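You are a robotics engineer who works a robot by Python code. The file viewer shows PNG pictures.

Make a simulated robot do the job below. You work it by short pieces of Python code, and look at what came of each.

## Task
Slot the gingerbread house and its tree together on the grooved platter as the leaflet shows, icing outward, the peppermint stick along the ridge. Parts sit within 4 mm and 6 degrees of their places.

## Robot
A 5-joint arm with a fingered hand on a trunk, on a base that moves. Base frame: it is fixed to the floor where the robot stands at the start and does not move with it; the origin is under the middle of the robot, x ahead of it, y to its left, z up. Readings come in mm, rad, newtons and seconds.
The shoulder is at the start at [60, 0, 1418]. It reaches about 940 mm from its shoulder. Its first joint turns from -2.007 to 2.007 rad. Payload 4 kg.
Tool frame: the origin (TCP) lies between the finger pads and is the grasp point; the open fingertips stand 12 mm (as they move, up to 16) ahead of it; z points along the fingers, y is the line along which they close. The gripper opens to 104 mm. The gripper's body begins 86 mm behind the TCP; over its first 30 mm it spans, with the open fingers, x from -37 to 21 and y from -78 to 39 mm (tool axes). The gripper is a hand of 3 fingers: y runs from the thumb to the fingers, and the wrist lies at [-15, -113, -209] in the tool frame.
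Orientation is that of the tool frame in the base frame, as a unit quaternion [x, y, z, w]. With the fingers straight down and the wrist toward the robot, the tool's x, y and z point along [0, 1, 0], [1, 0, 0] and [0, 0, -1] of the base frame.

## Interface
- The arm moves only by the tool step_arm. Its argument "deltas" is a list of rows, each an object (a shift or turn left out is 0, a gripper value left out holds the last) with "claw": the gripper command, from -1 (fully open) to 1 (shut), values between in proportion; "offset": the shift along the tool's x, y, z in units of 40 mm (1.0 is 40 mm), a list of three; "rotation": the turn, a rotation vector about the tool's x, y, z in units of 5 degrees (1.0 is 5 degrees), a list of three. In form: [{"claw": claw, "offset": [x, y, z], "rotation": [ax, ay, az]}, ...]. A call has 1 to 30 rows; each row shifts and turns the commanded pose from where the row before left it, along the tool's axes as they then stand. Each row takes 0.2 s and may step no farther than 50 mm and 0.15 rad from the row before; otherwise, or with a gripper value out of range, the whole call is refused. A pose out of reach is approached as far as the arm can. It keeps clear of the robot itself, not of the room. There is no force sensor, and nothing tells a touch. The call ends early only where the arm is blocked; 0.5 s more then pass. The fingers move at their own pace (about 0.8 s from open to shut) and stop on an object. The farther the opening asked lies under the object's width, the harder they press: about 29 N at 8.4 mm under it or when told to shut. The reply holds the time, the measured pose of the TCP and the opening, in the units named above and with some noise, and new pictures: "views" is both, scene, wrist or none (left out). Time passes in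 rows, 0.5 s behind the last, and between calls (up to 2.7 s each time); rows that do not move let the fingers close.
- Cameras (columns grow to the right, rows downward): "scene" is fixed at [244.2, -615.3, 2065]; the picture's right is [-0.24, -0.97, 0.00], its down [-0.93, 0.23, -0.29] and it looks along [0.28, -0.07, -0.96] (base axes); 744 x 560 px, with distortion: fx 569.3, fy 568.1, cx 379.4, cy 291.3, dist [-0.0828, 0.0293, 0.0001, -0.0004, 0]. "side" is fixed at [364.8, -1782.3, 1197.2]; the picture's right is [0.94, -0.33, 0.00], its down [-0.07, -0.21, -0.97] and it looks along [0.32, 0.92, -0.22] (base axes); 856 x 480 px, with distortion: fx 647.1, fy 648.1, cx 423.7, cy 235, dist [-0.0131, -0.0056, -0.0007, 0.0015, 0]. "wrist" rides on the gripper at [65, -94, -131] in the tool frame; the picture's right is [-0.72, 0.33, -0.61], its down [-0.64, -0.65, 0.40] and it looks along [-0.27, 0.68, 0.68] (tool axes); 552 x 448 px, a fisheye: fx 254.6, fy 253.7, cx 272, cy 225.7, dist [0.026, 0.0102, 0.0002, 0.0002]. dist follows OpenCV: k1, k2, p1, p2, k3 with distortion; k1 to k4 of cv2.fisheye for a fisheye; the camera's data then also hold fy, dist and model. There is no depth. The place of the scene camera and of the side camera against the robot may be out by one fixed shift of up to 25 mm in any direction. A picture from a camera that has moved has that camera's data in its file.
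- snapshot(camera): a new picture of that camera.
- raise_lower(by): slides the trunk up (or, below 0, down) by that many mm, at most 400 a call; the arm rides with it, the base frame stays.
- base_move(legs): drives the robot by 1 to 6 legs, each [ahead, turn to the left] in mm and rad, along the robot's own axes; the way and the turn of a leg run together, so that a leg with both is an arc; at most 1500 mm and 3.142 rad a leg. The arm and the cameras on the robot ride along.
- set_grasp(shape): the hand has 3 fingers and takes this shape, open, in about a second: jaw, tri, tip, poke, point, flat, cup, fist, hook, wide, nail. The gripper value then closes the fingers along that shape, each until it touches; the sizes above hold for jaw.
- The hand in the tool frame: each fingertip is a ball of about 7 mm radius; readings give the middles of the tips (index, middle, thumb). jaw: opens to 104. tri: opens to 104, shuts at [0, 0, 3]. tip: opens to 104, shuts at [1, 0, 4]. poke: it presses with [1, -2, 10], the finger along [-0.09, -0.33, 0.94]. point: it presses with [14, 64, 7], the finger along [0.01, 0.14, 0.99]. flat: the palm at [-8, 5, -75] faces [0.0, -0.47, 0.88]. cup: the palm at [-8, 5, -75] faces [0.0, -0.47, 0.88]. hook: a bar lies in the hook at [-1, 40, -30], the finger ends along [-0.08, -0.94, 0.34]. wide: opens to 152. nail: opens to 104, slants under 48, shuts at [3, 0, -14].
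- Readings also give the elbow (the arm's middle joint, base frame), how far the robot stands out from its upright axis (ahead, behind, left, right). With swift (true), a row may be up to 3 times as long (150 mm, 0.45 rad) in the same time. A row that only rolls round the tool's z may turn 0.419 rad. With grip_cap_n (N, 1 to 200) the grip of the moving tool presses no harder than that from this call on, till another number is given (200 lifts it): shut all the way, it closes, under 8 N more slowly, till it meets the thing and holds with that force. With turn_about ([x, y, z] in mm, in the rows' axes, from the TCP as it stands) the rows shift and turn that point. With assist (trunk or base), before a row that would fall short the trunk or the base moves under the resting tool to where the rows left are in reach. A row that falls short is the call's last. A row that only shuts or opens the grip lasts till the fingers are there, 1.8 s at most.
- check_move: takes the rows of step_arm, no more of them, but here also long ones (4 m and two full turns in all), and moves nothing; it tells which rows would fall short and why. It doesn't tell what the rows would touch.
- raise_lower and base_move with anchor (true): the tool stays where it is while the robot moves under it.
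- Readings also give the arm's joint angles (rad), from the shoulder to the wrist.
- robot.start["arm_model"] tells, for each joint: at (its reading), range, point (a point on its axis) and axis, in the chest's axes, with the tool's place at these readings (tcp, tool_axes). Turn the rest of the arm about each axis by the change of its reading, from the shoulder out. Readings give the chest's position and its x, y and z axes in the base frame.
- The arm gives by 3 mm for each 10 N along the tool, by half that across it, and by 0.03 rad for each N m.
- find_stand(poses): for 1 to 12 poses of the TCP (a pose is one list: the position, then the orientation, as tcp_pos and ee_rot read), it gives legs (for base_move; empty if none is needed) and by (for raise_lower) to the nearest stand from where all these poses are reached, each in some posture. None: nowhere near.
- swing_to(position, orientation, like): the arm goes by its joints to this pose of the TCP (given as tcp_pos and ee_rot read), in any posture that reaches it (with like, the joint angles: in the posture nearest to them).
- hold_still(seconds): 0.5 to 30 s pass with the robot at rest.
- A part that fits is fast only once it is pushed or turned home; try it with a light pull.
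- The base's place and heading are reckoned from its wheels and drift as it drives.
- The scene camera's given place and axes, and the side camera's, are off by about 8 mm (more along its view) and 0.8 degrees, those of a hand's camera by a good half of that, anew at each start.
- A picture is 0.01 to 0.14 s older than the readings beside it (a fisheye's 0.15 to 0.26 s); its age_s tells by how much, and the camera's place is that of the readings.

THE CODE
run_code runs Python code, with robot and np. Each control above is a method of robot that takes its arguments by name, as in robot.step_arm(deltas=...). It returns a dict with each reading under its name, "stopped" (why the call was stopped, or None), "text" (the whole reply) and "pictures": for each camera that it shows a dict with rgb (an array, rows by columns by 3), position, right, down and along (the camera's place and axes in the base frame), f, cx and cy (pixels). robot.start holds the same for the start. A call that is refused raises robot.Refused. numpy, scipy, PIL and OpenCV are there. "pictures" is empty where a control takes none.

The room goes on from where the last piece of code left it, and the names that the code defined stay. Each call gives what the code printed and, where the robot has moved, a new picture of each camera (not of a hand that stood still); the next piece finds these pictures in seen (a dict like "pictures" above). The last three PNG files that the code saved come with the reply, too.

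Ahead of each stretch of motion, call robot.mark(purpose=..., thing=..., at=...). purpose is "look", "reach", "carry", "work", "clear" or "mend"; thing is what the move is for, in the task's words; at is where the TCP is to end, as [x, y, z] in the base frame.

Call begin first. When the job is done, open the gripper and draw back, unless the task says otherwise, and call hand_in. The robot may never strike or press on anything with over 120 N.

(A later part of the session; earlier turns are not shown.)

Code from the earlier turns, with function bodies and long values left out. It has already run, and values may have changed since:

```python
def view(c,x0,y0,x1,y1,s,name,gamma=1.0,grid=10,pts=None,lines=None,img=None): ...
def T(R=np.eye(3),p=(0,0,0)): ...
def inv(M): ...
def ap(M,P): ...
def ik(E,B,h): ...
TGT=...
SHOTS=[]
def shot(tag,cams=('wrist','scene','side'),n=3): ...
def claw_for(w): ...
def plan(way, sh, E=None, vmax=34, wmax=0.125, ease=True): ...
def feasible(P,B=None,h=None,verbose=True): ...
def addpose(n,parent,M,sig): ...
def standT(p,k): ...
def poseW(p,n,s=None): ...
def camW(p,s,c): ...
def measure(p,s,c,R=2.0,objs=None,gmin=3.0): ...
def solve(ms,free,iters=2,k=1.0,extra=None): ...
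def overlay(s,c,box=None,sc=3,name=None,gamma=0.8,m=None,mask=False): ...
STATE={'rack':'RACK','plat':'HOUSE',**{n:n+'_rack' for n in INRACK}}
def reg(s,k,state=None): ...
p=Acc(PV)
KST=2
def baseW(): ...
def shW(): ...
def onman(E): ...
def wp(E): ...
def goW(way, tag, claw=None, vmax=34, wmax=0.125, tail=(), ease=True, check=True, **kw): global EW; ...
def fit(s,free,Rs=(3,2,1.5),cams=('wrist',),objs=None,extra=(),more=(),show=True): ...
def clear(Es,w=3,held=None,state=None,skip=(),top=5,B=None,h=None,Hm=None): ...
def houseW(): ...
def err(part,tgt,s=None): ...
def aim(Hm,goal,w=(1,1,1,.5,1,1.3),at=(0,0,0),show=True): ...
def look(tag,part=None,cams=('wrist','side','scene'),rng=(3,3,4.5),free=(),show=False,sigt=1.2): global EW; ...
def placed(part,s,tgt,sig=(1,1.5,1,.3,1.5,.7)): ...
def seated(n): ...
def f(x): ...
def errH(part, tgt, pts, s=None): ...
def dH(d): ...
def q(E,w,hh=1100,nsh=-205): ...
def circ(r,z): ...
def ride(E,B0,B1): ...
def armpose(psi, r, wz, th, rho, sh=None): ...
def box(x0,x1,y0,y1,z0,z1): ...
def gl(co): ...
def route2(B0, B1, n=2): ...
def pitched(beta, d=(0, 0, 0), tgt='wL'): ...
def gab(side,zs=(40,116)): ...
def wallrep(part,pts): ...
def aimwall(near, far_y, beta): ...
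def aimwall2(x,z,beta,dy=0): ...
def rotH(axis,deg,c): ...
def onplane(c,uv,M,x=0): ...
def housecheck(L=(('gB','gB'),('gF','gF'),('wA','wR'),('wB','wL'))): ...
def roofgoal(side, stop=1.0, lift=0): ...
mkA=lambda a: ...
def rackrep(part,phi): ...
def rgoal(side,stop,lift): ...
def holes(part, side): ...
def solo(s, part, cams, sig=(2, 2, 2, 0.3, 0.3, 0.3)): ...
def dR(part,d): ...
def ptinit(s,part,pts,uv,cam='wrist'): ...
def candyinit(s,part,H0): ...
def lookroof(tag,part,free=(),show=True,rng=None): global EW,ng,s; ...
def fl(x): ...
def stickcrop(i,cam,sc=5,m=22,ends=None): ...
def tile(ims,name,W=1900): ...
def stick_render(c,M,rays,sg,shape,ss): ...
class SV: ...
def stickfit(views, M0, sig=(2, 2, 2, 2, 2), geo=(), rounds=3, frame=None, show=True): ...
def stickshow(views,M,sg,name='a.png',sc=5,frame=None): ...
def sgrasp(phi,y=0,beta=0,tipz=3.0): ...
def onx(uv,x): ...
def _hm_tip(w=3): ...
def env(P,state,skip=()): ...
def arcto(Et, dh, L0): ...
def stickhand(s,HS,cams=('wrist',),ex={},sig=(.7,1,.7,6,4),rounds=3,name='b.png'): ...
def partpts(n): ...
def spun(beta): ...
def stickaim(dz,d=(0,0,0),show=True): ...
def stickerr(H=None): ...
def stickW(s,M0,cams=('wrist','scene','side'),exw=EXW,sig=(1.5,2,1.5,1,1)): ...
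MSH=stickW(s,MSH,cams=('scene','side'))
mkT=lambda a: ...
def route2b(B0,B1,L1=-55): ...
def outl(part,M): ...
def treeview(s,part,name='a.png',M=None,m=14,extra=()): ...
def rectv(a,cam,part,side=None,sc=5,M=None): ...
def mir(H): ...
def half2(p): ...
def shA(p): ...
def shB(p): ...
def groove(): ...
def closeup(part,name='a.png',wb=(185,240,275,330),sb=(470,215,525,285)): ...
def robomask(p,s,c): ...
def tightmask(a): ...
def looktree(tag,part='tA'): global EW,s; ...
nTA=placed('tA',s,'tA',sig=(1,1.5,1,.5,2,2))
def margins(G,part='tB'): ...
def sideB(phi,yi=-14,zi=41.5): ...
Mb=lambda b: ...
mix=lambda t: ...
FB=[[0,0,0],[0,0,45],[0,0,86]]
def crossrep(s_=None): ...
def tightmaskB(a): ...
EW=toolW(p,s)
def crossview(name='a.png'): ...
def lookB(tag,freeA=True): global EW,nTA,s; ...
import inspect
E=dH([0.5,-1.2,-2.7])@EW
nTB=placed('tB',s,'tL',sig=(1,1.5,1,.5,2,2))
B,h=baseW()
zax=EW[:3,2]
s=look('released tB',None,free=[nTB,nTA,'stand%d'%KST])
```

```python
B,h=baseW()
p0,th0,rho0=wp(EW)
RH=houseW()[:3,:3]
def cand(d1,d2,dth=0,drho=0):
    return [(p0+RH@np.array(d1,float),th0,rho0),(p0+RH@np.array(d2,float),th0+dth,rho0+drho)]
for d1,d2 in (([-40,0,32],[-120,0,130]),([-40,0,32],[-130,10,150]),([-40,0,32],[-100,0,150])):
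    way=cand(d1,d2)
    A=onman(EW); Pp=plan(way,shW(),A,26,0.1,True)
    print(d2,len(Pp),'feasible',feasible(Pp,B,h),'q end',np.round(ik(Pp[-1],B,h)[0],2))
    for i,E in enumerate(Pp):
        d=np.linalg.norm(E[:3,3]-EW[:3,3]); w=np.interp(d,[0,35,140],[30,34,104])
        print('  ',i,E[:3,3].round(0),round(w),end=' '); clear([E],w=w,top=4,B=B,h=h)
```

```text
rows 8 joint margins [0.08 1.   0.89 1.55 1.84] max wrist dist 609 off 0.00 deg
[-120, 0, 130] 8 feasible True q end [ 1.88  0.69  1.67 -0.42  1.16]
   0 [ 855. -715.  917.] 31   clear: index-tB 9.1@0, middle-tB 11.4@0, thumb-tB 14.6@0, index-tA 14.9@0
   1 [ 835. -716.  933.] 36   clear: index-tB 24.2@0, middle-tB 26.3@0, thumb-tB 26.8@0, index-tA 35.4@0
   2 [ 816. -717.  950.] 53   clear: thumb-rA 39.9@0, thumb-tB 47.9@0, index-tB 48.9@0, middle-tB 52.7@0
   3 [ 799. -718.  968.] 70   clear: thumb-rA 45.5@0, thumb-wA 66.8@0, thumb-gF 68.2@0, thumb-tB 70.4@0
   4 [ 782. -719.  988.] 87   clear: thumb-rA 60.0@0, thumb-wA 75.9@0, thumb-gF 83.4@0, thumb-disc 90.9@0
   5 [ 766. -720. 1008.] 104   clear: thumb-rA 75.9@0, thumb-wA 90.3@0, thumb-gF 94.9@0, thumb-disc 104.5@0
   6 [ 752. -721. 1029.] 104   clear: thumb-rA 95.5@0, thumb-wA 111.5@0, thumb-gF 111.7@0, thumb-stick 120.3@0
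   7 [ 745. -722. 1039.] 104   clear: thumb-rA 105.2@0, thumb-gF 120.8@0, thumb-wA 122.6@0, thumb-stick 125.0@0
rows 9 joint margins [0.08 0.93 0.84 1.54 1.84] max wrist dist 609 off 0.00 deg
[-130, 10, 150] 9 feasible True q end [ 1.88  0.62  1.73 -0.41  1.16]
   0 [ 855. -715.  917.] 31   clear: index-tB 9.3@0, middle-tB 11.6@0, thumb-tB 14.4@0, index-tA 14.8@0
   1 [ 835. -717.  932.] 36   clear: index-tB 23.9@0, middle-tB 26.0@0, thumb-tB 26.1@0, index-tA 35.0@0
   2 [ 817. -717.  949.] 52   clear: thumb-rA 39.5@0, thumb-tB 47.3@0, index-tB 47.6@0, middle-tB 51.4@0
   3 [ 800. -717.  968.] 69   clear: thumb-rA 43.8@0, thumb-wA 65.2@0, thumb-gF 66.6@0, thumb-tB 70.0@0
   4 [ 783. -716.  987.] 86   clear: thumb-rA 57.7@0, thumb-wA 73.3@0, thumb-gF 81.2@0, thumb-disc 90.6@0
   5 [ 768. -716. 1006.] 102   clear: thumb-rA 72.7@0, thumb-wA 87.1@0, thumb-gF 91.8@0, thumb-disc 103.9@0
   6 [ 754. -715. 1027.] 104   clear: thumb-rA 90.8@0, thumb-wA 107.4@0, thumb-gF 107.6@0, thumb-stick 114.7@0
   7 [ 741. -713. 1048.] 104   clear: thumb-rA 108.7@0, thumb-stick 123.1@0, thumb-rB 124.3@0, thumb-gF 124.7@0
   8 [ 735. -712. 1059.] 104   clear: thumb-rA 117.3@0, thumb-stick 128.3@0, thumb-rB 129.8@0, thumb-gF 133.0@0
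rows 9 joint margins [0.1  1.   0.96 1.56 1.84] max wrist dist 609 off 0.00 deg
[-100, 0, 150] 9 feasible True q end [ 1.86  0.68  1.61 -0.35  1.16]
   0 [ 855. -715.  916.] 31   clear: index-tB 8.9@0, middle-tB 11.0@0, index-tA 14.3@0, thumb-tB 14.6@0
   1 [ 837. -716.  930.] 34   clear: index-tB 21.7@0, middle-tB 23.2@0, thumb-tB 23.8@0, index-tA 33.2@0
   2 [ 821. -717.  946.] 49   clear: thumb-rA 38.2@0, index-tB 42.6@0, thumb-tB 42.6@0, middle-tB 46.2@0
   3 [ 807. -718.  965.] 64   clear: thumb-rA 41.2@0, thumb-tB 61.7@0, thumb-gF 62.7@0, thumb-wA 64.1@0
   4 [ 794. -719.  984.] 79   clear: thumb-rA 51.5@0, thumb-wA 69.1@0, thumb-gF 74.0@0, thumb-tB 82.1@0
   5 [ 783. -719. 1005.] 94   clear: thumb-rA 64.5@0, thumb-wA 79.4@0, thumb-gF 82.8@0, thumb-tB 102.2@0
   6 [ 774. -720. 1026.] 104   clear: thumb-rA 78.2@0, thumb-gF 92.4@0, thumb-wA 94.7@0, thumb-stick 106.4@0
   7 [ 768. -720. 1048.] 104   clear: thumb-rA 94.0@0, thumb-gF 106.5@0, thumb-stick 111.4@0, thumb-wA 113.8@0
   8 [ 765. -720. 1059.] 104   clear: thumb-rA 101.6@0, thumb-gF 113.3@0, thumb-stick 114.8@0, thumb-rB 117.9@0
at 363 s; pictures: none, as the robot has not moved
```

```python
way=cand([-40,0,32],[-130,10,150])
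A=onman(EW); Pp=plan(way,shW(),A,26,0.1,True)
ws=[32,34,38,48,62,78,92,104,104][:len(Pp)]
robot.mark(purpose='clear',thing='gingerbread house and its tree',at=[float(a) for a in ap(inv(standT(p,KST)),Pp[-1][:3,3])])
goW(way,'back',claw=[claw_for(w) for w in ws],vmax=26,wmax=0.1,tail=[-1,None])
s=look('final',None,free=[nTB,nTA,'stand%d'%KST])
print('tB',err('tB','tL').round(1),'tA',err('tA','tA').round(1)); crossrep(); crossview()
```

```text
rows 9 joint margins [0.08 0.93 0.84 1.54 1.84] max wrist dist 609 off 0.00 deg
back t 365.6 stop None tcp [721.0, -690.4, 1059.2] w 98.2 q [ 1.876  0.614  1.728 -0.403  1.162] base [149.4, -264.8, 1.1] chest [149.2, -261.4, 1109.4]
  reading - plan (tool axes) mm [ 0.8 -1.1  0.7] deg [0.11 0.04 0.14] tips [[6.4, 54.3, 4.4], [-10.5, 59.2, 4.2], [0.0, -59.8, 2.3]]
  tool against plan [ 0.37 -0.35  0.63  0.04  0.15  0.07] d [-0.3  -0.03  0.19 -0.07  0.09 -0.06]
tB [ 0.7  1.3 -0.  -0.  -1.1  1.4] tA [ 1.   0.4 -0.   0.   0.3 -0.6]
  tB axis in tA frame at foot, slot end, top [[0.4, -1.1, 0.0], [0.1, -0.2, 45.0], [-0.1, 0.6, 86.0]] turns [-1.1 -0.3  2. ]
at 366 s; pictures: scene, wrist, side, a.png
```

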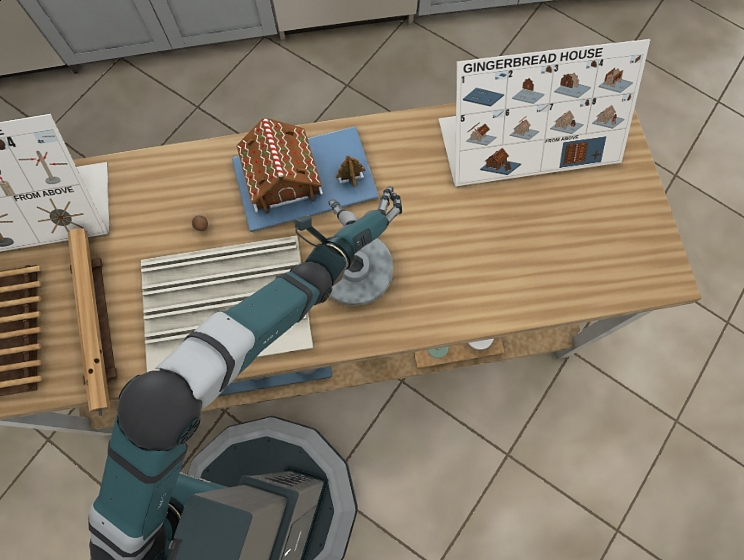

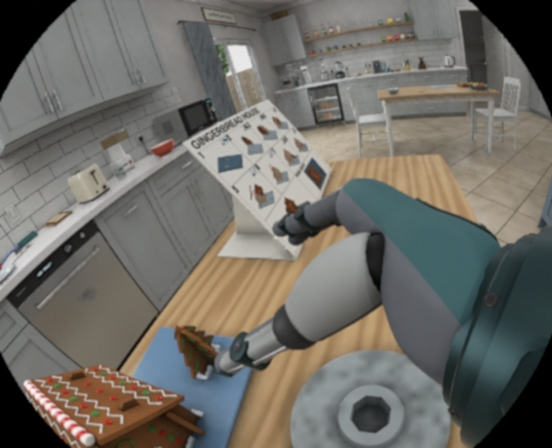

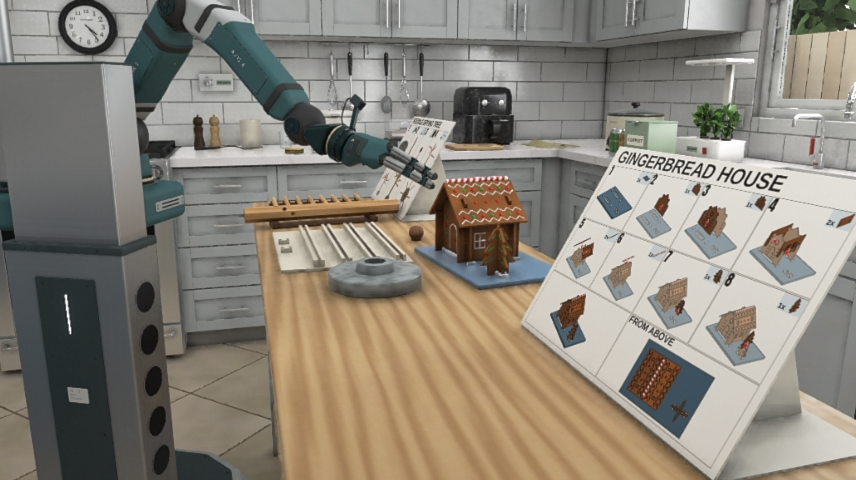

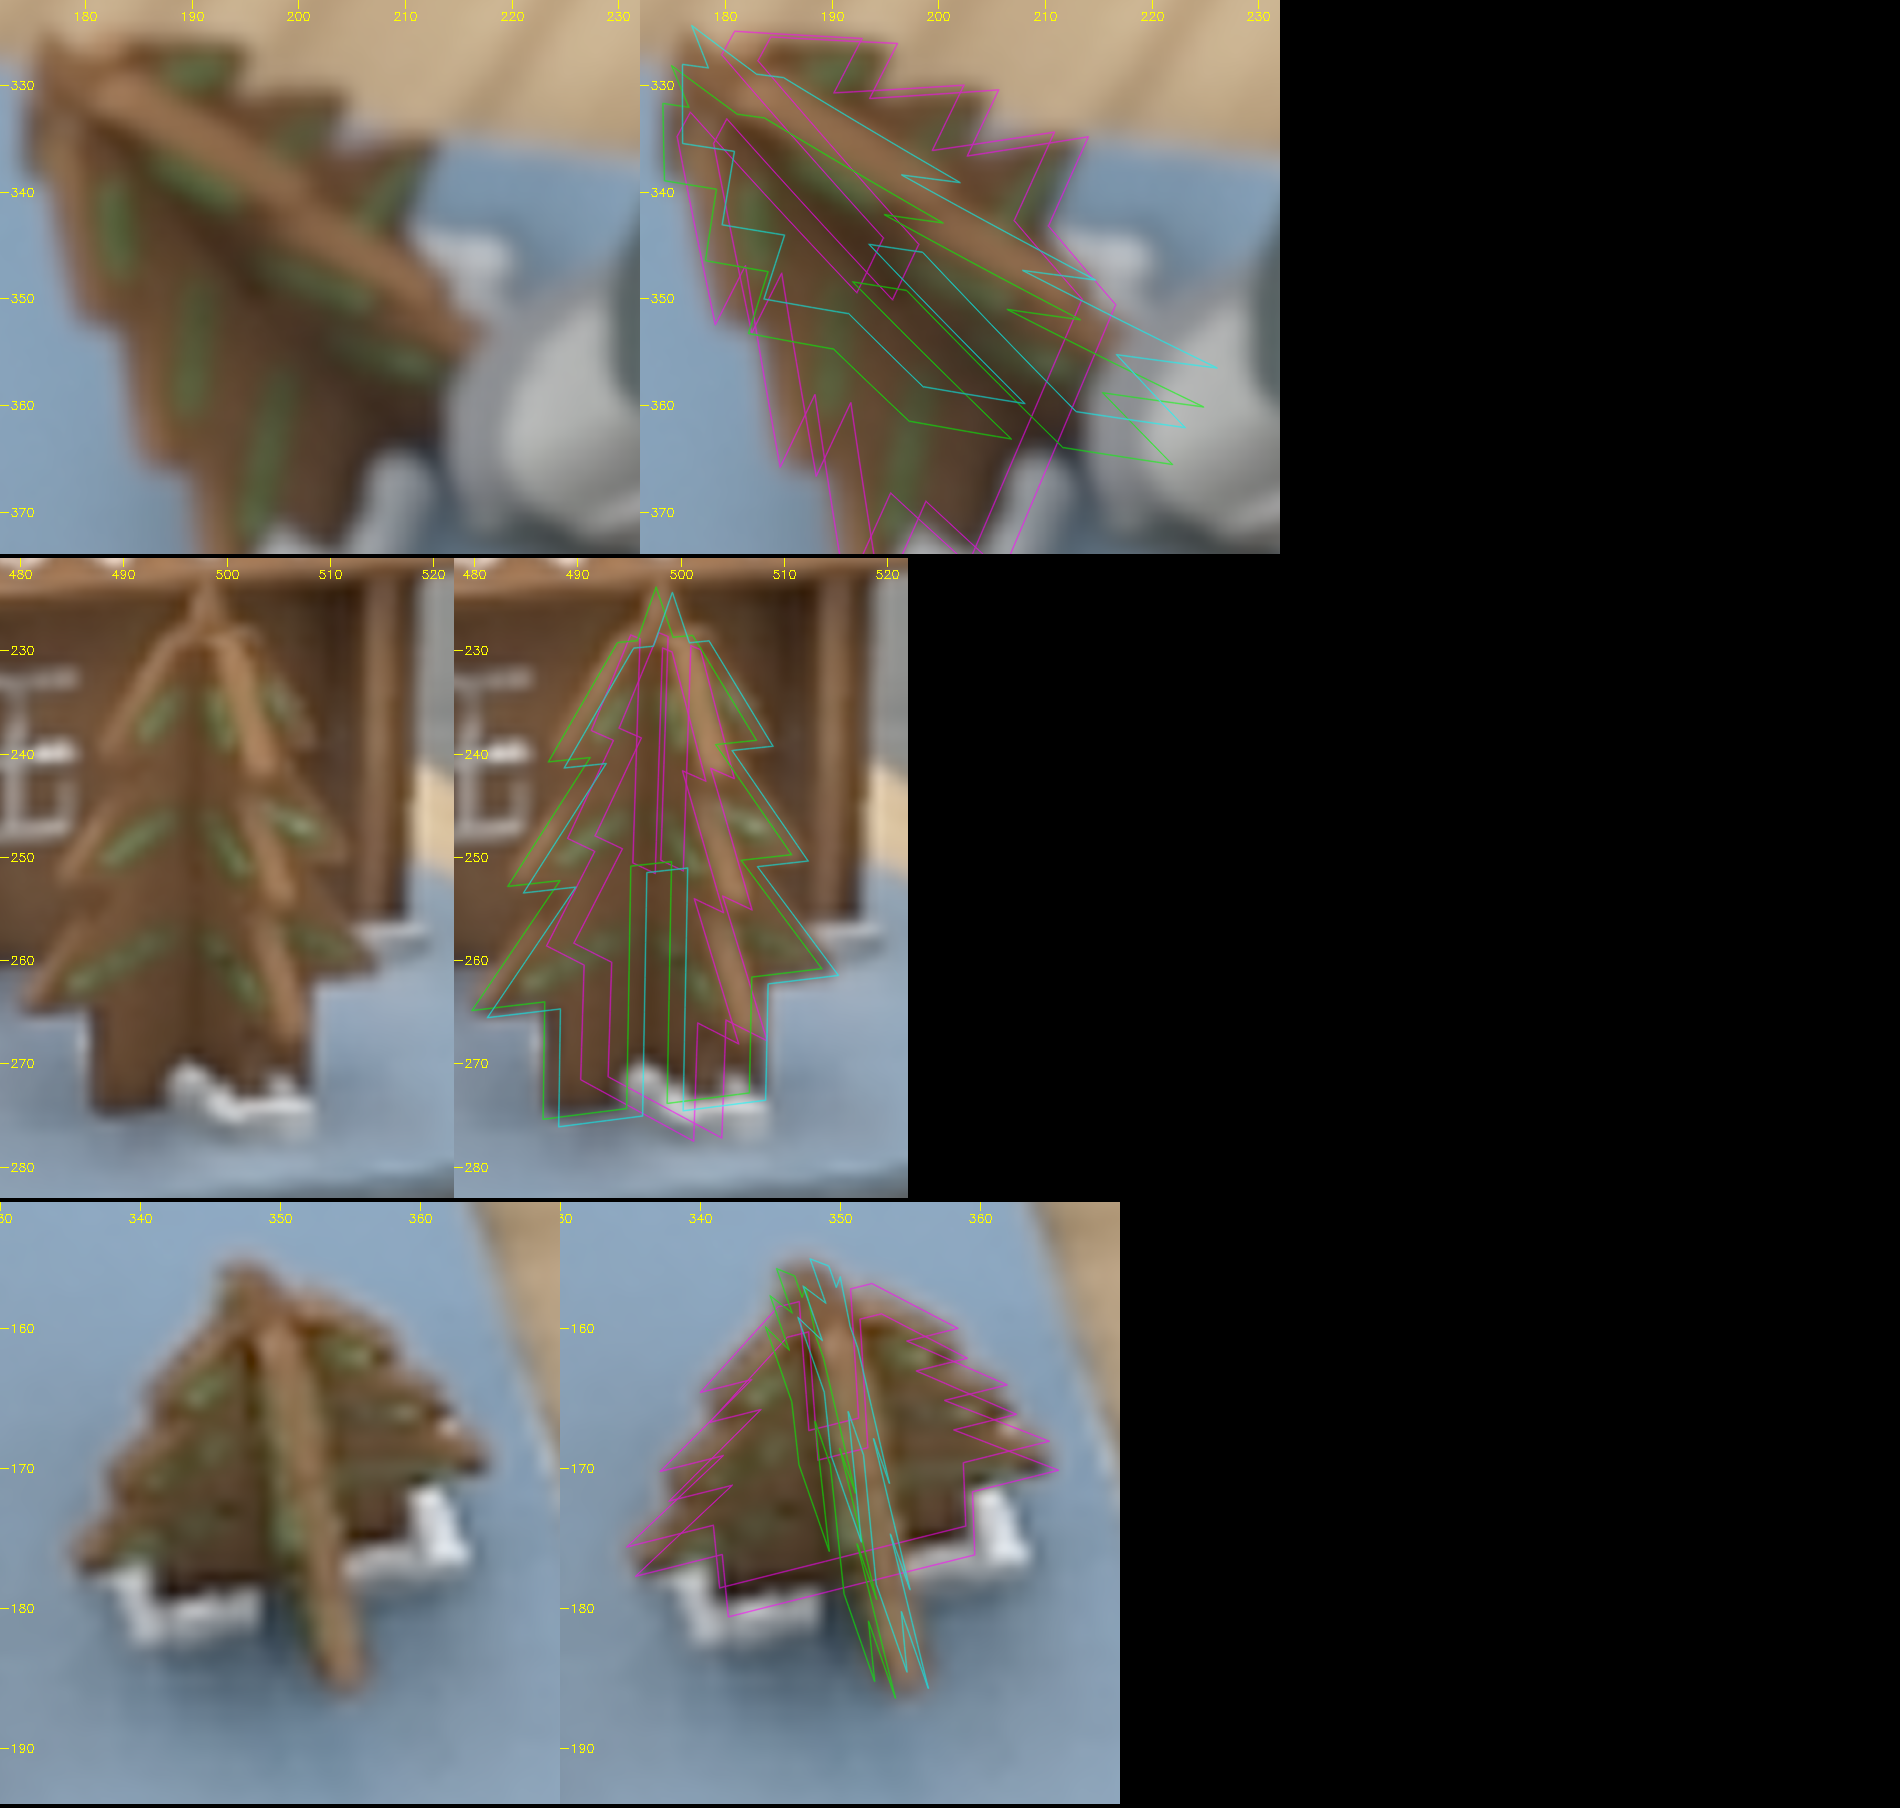

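```python
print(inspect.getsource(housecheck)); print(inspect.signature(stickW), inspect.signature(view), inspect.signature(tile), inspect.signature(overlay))
try:
    housecheck()
except Exception as e: print('hc',e)
print(TGT.keys())
try:
    print(stickW(s,MSH,cams=('scene','side')))
except Exception as e: print('stick',e)
from PIL import Image
import cv2
def crop(img,x0,y0,x1,y1,k): return cv2.resize(np.ascontiguousarray(img[y0:y1,x0:x1]),None,fx=k,fy=k,interpolation=cv2.INTER_CUBIC)
sc=np.mean([robot.snapshot(camera='scene')['pictures']['scene']['rgb'] for _ in range(3)],0).astype(np.uint8)
sd=np.mean([robot.snapshot(camera='side')['pictures']['side']['rgb'] for _ in range(3)],0).astype(np.uint8)
a=crop(sc,220,105,390,240,6); b=crop(sd,405,165,575,300,6)
Image.fromarray(np.concatenate([a,b],1)).save('final.png')
a=crop(sd,530,260,730,460,5); b=crop(sc,460,120,640,190,6)
Hh=max(a.shape[0],b.shape[0]); b=np.pad(b,((0,Hh-b.shape[0]),(0,0),(0,0)))
Image.fromarray(np.concatenate([a,b],1)).save('leaf.png')
print(robot.start['pictures'].keys())
s0=robot.start['pictures']['scene']['rgb']
Image.fromarray(np.concatenate([crop(s0,0,20,744,430,1.5),crop(sc,0,20,744,430,1.5)],0)).save('cmp.png')
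```

```text
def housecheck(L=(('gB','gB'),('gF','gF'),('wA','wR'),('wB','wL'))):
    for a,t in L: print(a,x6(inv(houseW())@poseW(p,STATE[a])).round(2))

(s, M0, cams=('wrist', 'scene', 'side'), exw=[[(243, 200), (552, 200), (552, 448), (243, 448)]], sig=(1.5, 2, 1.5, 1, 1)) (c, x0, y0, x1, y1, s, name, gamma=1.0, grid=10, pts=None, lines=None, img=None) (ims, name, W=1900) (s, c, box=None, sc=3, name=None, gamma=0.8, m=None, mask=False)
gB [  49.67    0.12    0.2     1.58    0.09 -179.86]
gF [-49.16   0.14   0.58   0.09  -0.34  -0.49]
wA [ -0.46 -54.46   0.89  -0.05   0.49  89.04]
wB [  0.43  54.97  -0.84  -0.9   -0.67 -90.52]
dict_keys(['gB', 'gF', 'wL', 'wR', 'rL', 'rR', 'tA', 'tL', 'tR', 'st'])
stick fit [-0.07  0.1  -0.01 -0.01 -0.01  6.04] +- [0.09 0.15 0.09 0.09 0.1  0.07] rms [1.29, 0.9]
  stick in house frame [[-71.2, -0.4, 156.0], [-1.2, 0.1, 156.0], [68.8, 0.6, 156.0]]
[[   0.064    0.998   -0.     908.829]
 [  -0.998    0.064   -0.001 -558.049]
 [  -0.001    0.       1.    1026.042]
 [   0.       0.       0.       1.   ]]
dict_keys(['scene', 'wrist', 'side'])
at 366 s; pictures: b.png, cmp.png
```

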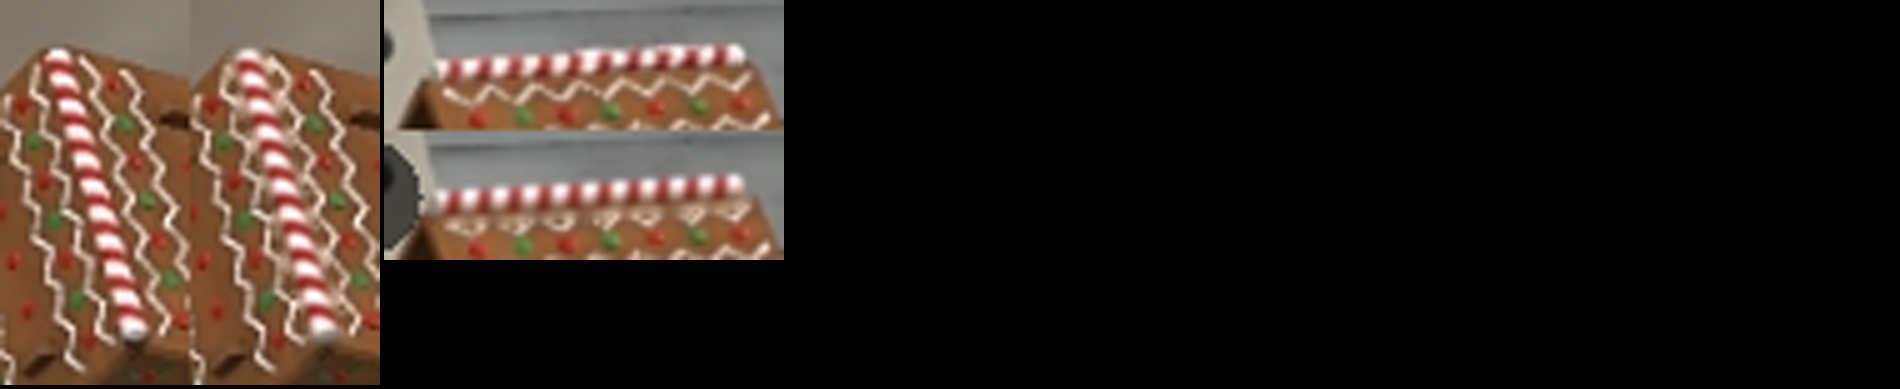

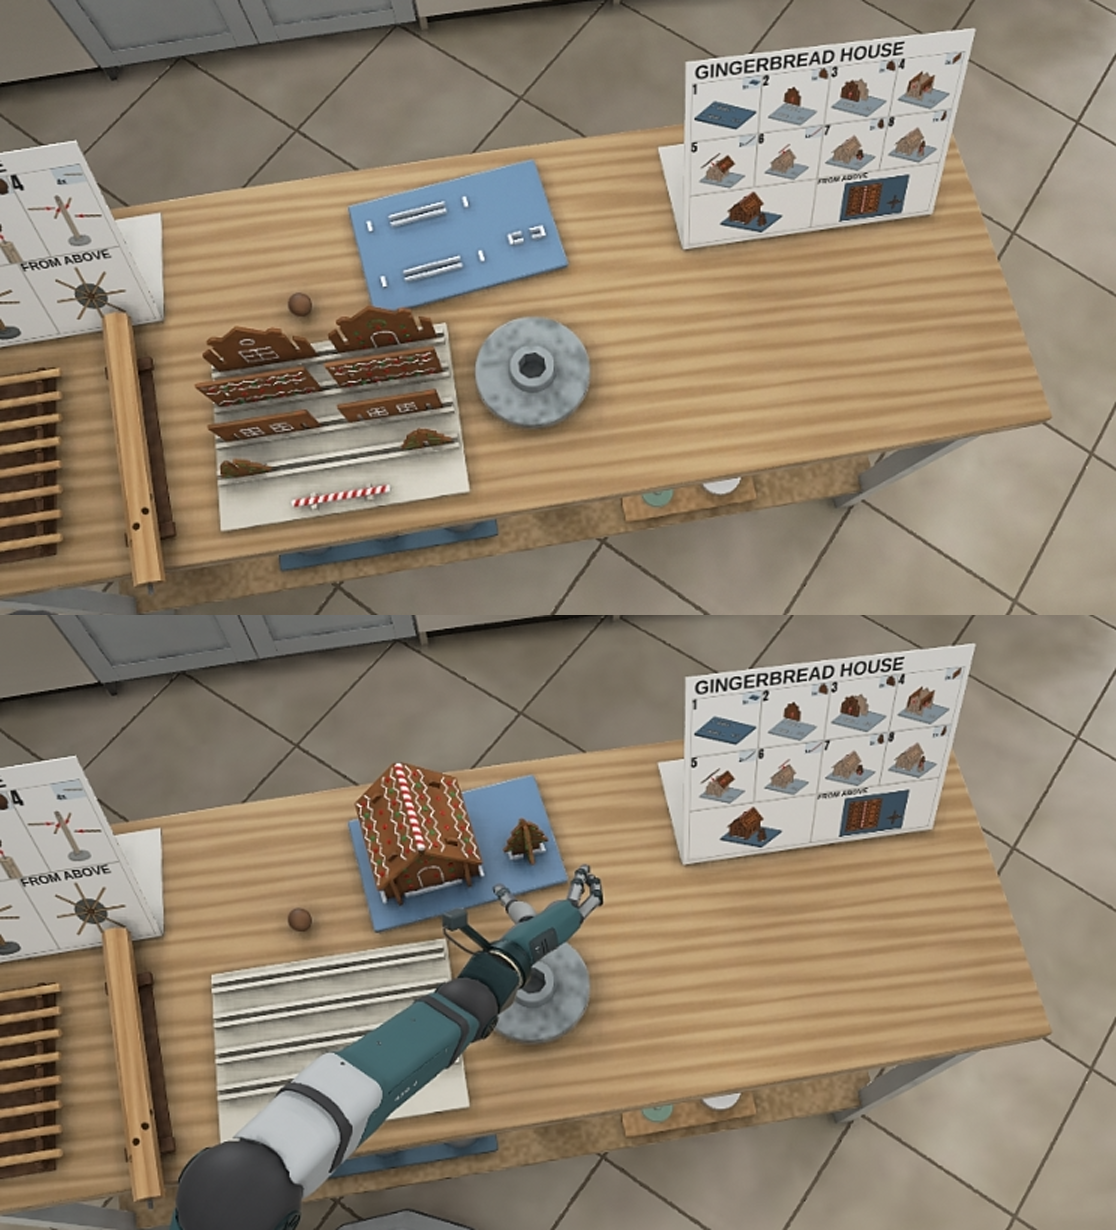

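View final.png

```text
The path final.png is not an absolute path, it should start with `/`. Maybe you meant /final.png?
```

```python
import os; print(os.getcwd())
for a,t in (('gB','gB'),('gF','gF'),('wA','wR'),('wB','wL'),('rA','rR'),('rB','rL'),('tA','tA'),('tB','tL')):
    print(a,t,'kept estimate',err(a,t).round(1))
s=reg(shot('final check'),KST)
fit(s,[],Rs=(3,2),show=False)
fr=[]
for a in ('gF','wA','rA','rB','tA','tB'):
    n='%s_f%d'%(a,s['id']); addpose(n,'HOUSE',inv(houseW())@poseW(p,STATE[a]),(1.5,1.5,1.5,1.5,1.5,1.5)); STATE[a]=n; s['state'][a]=n; fr.append(n)
fit(s,fr+['stand%d'%KST],Rs=(2,1.5,1.5),cams=('wrist','side','scene'),show=False)
for a,t in (('gF','gF'),('wA','wR'),('rA','rR'),('rB','rL'),('tA','tA'),('tB','tL')):
    print(a,t,'refit',err(a,t).round(1))
Image.fromarray(np.concatenate([crop(sc,220,105,390,240,6),crop(sd,405,165,575,300,6)],1)).save('final2.png')
a=crop(sd,530,260,730,460,5); b=crop(sc,460,120,640,190,6)
Hh=max(a.shape[0],b.shape[0]); b=np.pad(b,((0,Hh-b.shape[0]),(0,0),(0,0)))
Image.fromarray(np.concatenate([a,b],1)).save('leaf2.png')
```

```text
/workdir/runs/start0
gB gB kept estimate [ 0.3 -0.1  0.2 -0.   1.   0.1]
gF gF kept estimate [ 0.8 -0.4  0.6  0.1 -0.3 -0.5]
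wA wR kept estimate [-0.4  0.6  0.9  0.3  0.4 -0.8]
wB wL kept estimate [ 0.6 -0.8 -0.8 -0.1 -1.   0.2]
rA rR kept estimate [-1.9  0.6 -0.7 -0.3 -0.2  0.4]
rB rL kept estimate [ 0.1  0.3 -0.2 -0.4 -0.3  0.1]
tA tA kept estimate [ 1.   0.4 -0.   0.   0.3 -0.6]
tB tL kept estimate [ 0.7  1.3 -0.  -0.  -1.1  1.4]
gF gF refit [ 0.7 -0.7  2.8  0.2 -0.3 -0.6]
wA wR refit [-1.6  1.8  1.5  0.1 -0.2 -0.7]
rA rR refit [-3.6  1.4  0.  -0.3 -0.2  0.9]
rB rL refit [ 0.   0.4  0.3 -0.8  0.4 -0.1]
tA tA refit [ 1.   0.9  1.3  0.1 -0.1 -0.2]
tB tL refit [ 1.4  0.3  1.6 -0.7 -1.6  1.1]
at 366 s; pictures: none, as the robot has not moved
```

View /workdir/runs/start0/final2.png

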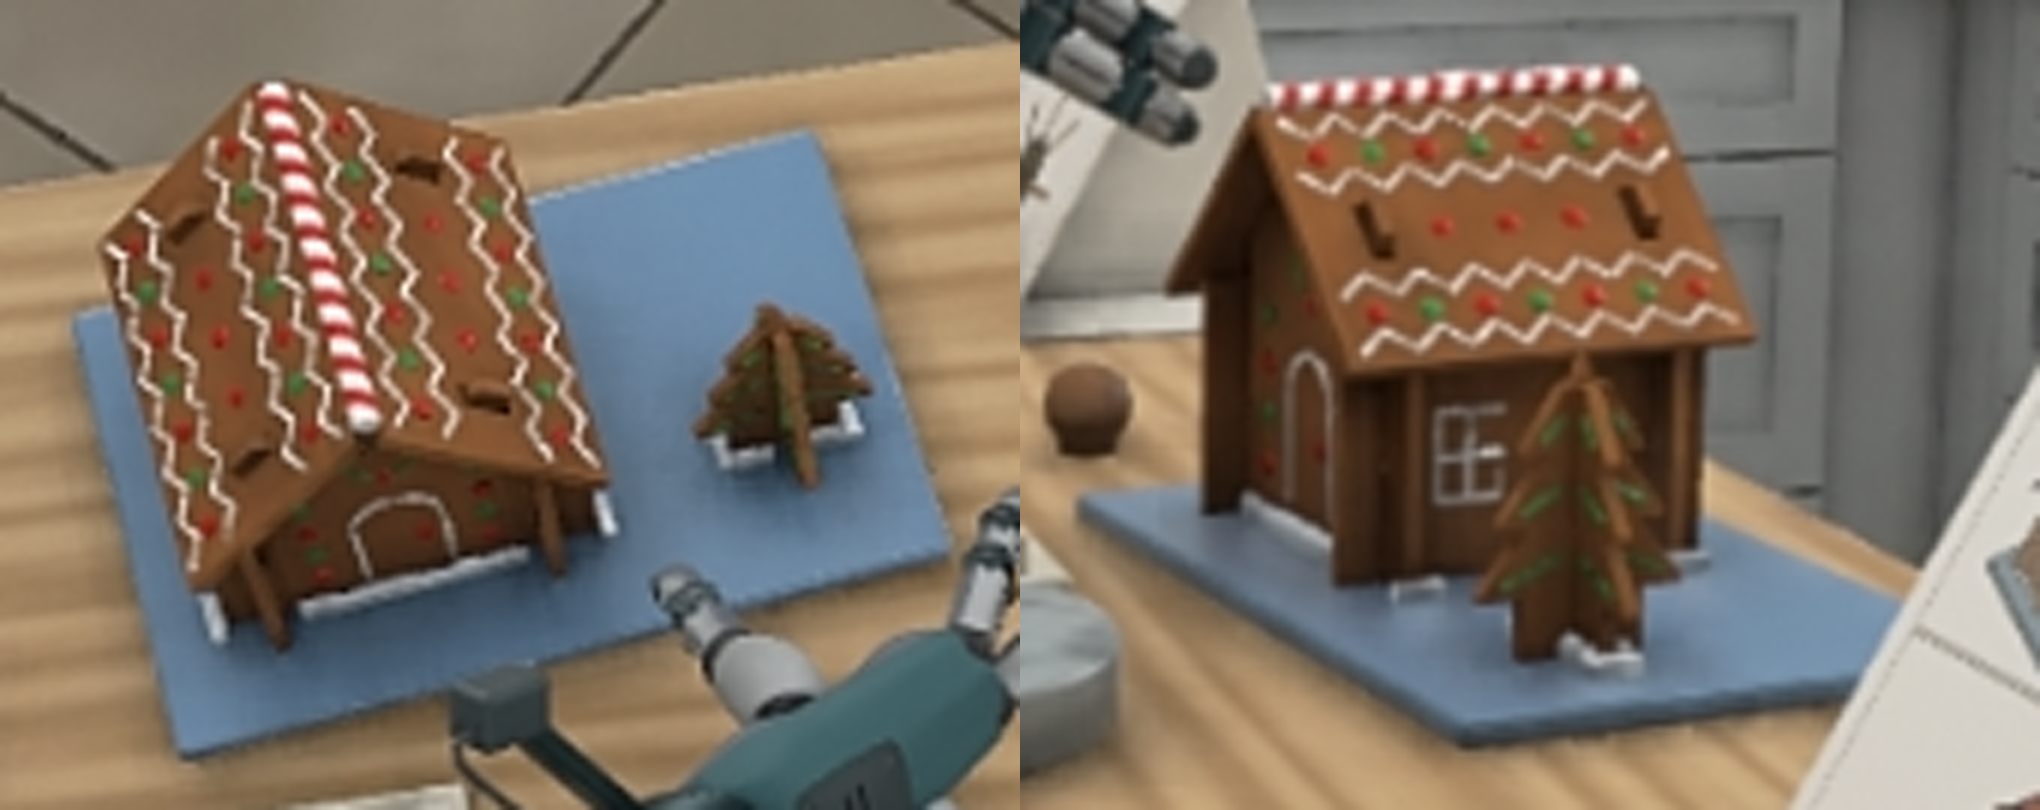

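View /workdir/runs/start0/leaf2.png

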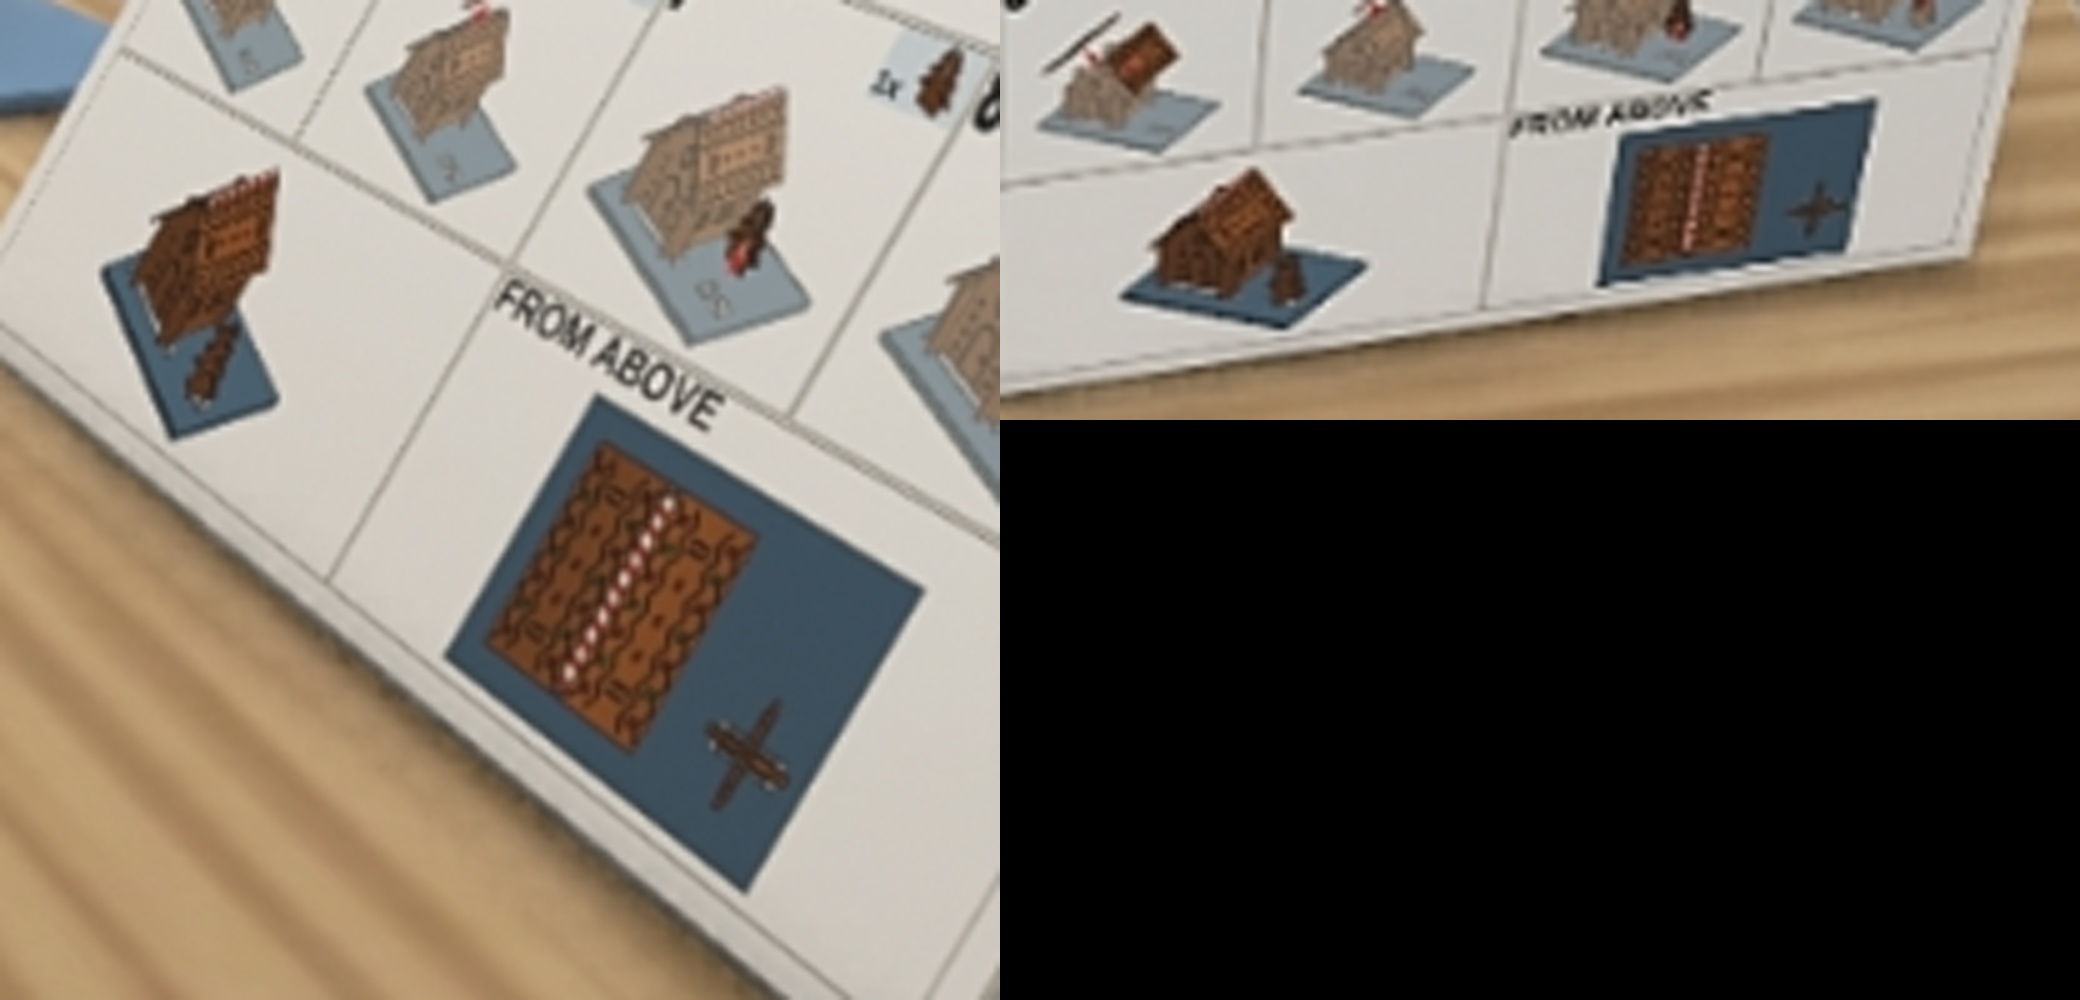

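```python
print('TGT rR',TGT['rR'].round(2)); P=partpts('rA'); print(P.min(0).round(1),P.max(0).round(1))
S={x['id']:x for x in SHOTS}
print(type(s['side']), s['side'].keys() if isinstance(s['side'],dict) else '')
def g(x,c):
    v=x[c]; im=v['rgb'] if 'rgb' in v else v['img']
    return cv2.cvtColor(np.asarray(im).astype(np.float32),cv2.COLOR_RGB2GRAY)
def shift(a,b,poly):
    m=np.zeros(a.shape,np.uint8); cv2.fillPoly(m,[np.array(poly,np.int32)],255)
    W=np.eye(2,3,dtype=np.float32)
    cc,W=cv2.findTransformECC(a,b,W,cv2.MOTION_TRANSLATION,(3,100,1e-6),m,3)
    return np.round(W[:,2],2),round(cc,3)
polys={'side':{'roofR':[(450,184),(508,181),(522,215),(464,220)],'ref':[(625,150),(780,175),(770,240),(600,200)]},
       'scene':{'roofR':[(274,125),(298,130),(315,178),(290,172)],'roofL':[(243,143),(260,128),(274,175),(256,192)],'ref':[(465,65),(630,50),(615,150),(465,175)]}}
for c in polys:
    for i in (75,76,80,87,88,90,101,115,121):
        out=[]
        for k,poly in polys[c].items():
            try: out.append((k,)+shift(g(S[i],c),g(s,c),poly))
            except Exception as e: out.append((k,'x'))
        print(c,i,S[i]['tag'],out)
```

```text
TGT rR [[  0.    -1.     0.    -0.16]
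 [  0.71   0.     0.71 -75.3 ]
 [ -0.71  -0.     0.71  77.36]
 [  0.     0.     0.     1.  ]]
[ -2.8 -75.7   0. ] [  2.8  75.7 105.1]
<class 'Cam'> 
side 75 back rR [('roofR', 'x'), ('ref', 'x')]
side 76 stand rB [('roofR', 'x'), ('ref', 'x')]
side 80 lift rB [('roofR', 'x'), ('ref', 'x')]
side 87 back rL [('roofR', 'x'), ('ref', 'x')]
side 88 tip shape [('roofR', 'x'), ('ref', 'x')]
side 90 stand stick [('roofR', 'x'), ('ref', 'x')]
side 101 over tA [('roofR', 'x'), ('ref', 'x')]
side 115 stand tB [('roofR', 'x'), ('ref', 'x')]
side 121 stand tB place [('roofR', 'x'), ('ref', 'x')]
scene 75 back rR [('roofR', 'x'), ('roofL', 'x'), ('ref', 'x')]
scene 76 stand rB [('roofR', 'x'), ('roofL', 'x'), ('ref', 'x')]
scene 80 lift rB [('roofR', 'x'), ('roofL', 'x'), ('ref', 'x')]
scene 87 back rL [('roofR', 'x'), ('roofL', 'x'), ('ref', 'x')]
scene 88 tip shape [('roofR', 'x'), ('roofL', 'x'), ('ref', 'x')]
scene 90 stand stick [('roofR', 'x'), ('roofL', 'x'), ('ref', 'x')]
scene 101 over tA [('roofR', 'x'), ('roofL', 'x'), ('ref', 'x')]
scene 115 stand tB [('roofR', 'x'), ('roofL', 'x'), ('ref', 'x')]
scene 121 stand tB place [('roofR', 'x'), ('roofL', 'x'), ('ref', 'x')]
at 366 s; pictures: none, as the robot has not moved
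```

```python
print([a for a in dir(s['side']) if not a.startswith('__')])
def img(x,c):
    v=x[c]
    for a in ('rgb','img','im'):
        if hasattr(v,a): return np.asarray(getattr(v,a))
def g(x,c): return cv2.cvtColor(img(x,c).astype(np.float32),cv2.COLOR_RGB2GRAY)
for c in polys:
    for i in (75,76,80,87,88,90,101,115,121):
        out=[]
        for k,poly in polys[c].items():
            try: out.append((k,)+shift(g(S[i],c),g(s,c),poly))
            except Exception as e: out.append((k,str(e)[:40]))
        print(c,i,S[i]['tag'],out)
```

```text
['R', '_sm1.6', 'copy', 'cx', 'cy', 'd', 'f', 'fy', 'img', 'model', 'onplane', 'onz', 'pos', 'proj', 'projc', 'ray']
side 75 back rR [('roofR', array([0.07, 0.  ], dtype=float32), 0.986), ('ref', array([-0.21, -0.01], dtype=float32), 0.999)]
side 76 stand rB [('roofR', array([0.09, 0.03], dtype=float32), 0.986), ('ref', array([-0.17, -0.01], dtype=float32), 0.999)]
side 80 lift rB [('roofR', array([0.08, 0.02], dtype=float32), 0.985), ('ref', array([-0.17, -0.01], dtype=float32), 0.999)]
side 87 back rL [('roofR', array([-0.07, -0.01], dtype=float32), 0.993), ('ref', array([-0.13, -0.01], dtype=float32), 1.0)]
side 88 tip shape [('roofR', array([-0.08, -0.02], dtype=float32), 0.993), ('ref', array([-0.13, -0.01], dtype=float32), 1.0)]
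side 90 stand stick [('roofR', array([ 0.01, -0.03], dtype=float32), 0.974), ('ref', array([-0.14, -0.  ], dtype=float32), 1.0)]
side 101 over tA [('roofR', array([-0.07, -0.02], dtype=float32), 0.992), ('ref', array([-0.1, -0. ], dtype=float32), 1.0)]
side 115 stand tB [('roofR', array([-0.  , -0.02], dtype=float32), 0.997), ('ref', array([-0.02, -0.  ], dtype=float32), 1.0)]
side 121 stand tB place [('roofR', array([-0.  , -0.01], dtype=float32), 0.999), ('ref', array([ 0., -0.], dtype=float32), 1.0)]
scene 75 back rR [('roofR', array([ 0.2 , -0.02], dtype=float32), 0.967), ('roofL', 'OpenCV(4.12.0) /io/opencv/modules/video/'), ('ref', array([-0.05,  0.08], dtype=float32), 1.0)]
scene 76 stand rB [('roofR', array([ 0.23, -0.01], dtype=float32), 0.97), ('roofL', array([ -6.56, -16.54], dtype=float32), 0.343), ('ref', array([-0.03,  0.08], dtype=float32), 0.999)]
scene 80 lift rB [('roofR', array([ 0.22, -0.04], dtype=float32), 0.97), ('roofL', array([-1.96, -0.44], dtype=float32), 0.189), ('ref', array([-0.05,  0.08], dtype=float32), 1.0)]
scene 87 back rL [('roofR', array([-0.04,  0.01], dtype=float32), 0.993), ('roofL', array([-0.1 ,  0.02], dtype=float32), 0.99), ('ref', array([-0.03,  0.05], dtype=float32), 1.0)]
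scene 88 tip shape [('roofR', array([-0.04,  0.01], dtype=float32), 0.994), ('roofL', array([-0.12,  0.  ], dtype=float32), 0.99), ('ref', array([-0.04,  0.05], dtype=float32), 1.0)]
scene 90 stand stick [('roofR', array([-0.06,  0.01], dtype=float32), 0.992), ('roofL', array([-0.12, -0.02], dtype=float32), 0.992), ('ref', array([-0.02,  0.04], dtype=float32), 1.0)]
scene 101 over tA [('roofR', array([-0.04,  0.06], dtype=float32), 0.995), ('roofL', array([-0.09,  0.02], dtype=float32), 0.99), ('ref', array([-0.01,  0.05], dtype=float32), 1.0)]
scene 115 stand tB [('roofR', array([-0.01,  0.01], dtype=float32), 0.997), ('roofL', array([-0.01,  0.01], dtype=float32), 0.998), ('ref', array([-0.01,  0.01], dtype=float32), 1.0)]
scene 121 stand tB place [('roofR', array([-0.03,  0.01], dtype=float32), 0.998), ('roofL', array([0.02, 0.03], dtype=float32), 0.997), ('ref', array([0., 0.], dtype=float32), 1.0)]
at 366 s; pictures: none, as the robot has not moved
```

```python
# restore kept estimates
for a,n in (('gF','gF_q87'),('wA','wA_q64'),('rA','rA_p75'),('rB','rB_p87'),('tA',nTA),('tB',nTB)):
    STATE[a]=n; s['state'][a]=n
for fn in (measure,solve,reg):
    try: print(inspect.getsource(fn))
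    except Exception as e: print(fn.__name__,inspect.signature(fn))
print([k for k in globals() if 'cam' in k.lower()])
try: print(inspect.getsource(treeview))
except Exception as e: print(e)
```

```text
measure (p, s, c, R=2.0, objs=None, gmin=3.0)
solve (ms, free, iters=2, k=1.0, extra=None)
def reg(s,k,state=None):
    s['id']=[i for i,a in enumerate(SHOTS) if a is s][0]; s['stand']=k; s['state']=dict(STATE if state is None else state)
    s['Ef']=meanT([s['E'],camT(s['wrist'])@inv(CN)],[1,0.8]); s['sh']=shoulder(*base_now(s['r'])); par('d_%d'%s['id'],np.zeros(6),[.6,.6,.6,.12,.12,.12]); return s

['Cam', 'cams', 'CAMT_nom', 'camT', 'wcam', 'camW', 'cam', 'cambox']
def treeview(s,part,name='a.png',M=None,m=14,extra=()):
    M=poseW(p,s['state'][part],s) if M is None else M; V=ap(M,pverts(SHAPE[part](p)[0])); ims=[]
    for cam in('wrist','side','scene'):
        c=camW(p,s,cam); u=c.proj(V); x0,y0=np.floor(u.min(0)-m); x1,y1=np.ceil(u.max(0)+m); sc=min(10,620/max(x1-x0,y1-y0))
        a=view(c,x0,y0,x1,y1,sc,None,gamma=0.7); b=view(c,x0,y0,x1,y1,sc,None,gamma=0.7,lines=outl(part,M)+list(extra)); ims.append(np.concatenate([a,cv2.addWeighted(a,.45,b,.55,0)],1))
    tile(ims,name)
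at 366 s; pictures: none, as the robot has not moved
```

```python
ims=[]
for i,box,sc in ((128,(0,275,260,448),3.6),(130,(10,350,215,448),4.5),(122,(0,250,260,448),3.6)):
    x=S[i] if i in S else s
    c=camW(p,x,'wrist')
    L=outl('rA',houseW()@TGT['rR'])+outl('gF',houseW()@TGT['gF'])
    a=view(c,*box,sc,None,gamma=0.7); b=view(c,*box,sc,None,gamma=0.7,lines=L); ims.append(np.concatenate([a,cv2.addWeighted(a,.45,b,.55,0)],1))
tile(ims,'a.png')
ims=[]
for cam_,box,sc in (('side',(425,170,535,265),8.5),('scene',(228,110,330,220),9)):
    c=camW(p,s,cam_)
    L=outl('rA',houseW()@TGT['rR'])+outl('rB',houseW()@TGT['rL'])
    a=view(c,*box,sc,None,gamma=0.8); b=view(c,*box,sc,None,gamma=0.8,lines=L); ims.append(np.concatenate([a,cv2.addWeighted(a,.45,b,.55,0)],1))
tile(ims,'b.png')
```

```text
at 366 s; pictures: a.png, b.png
```

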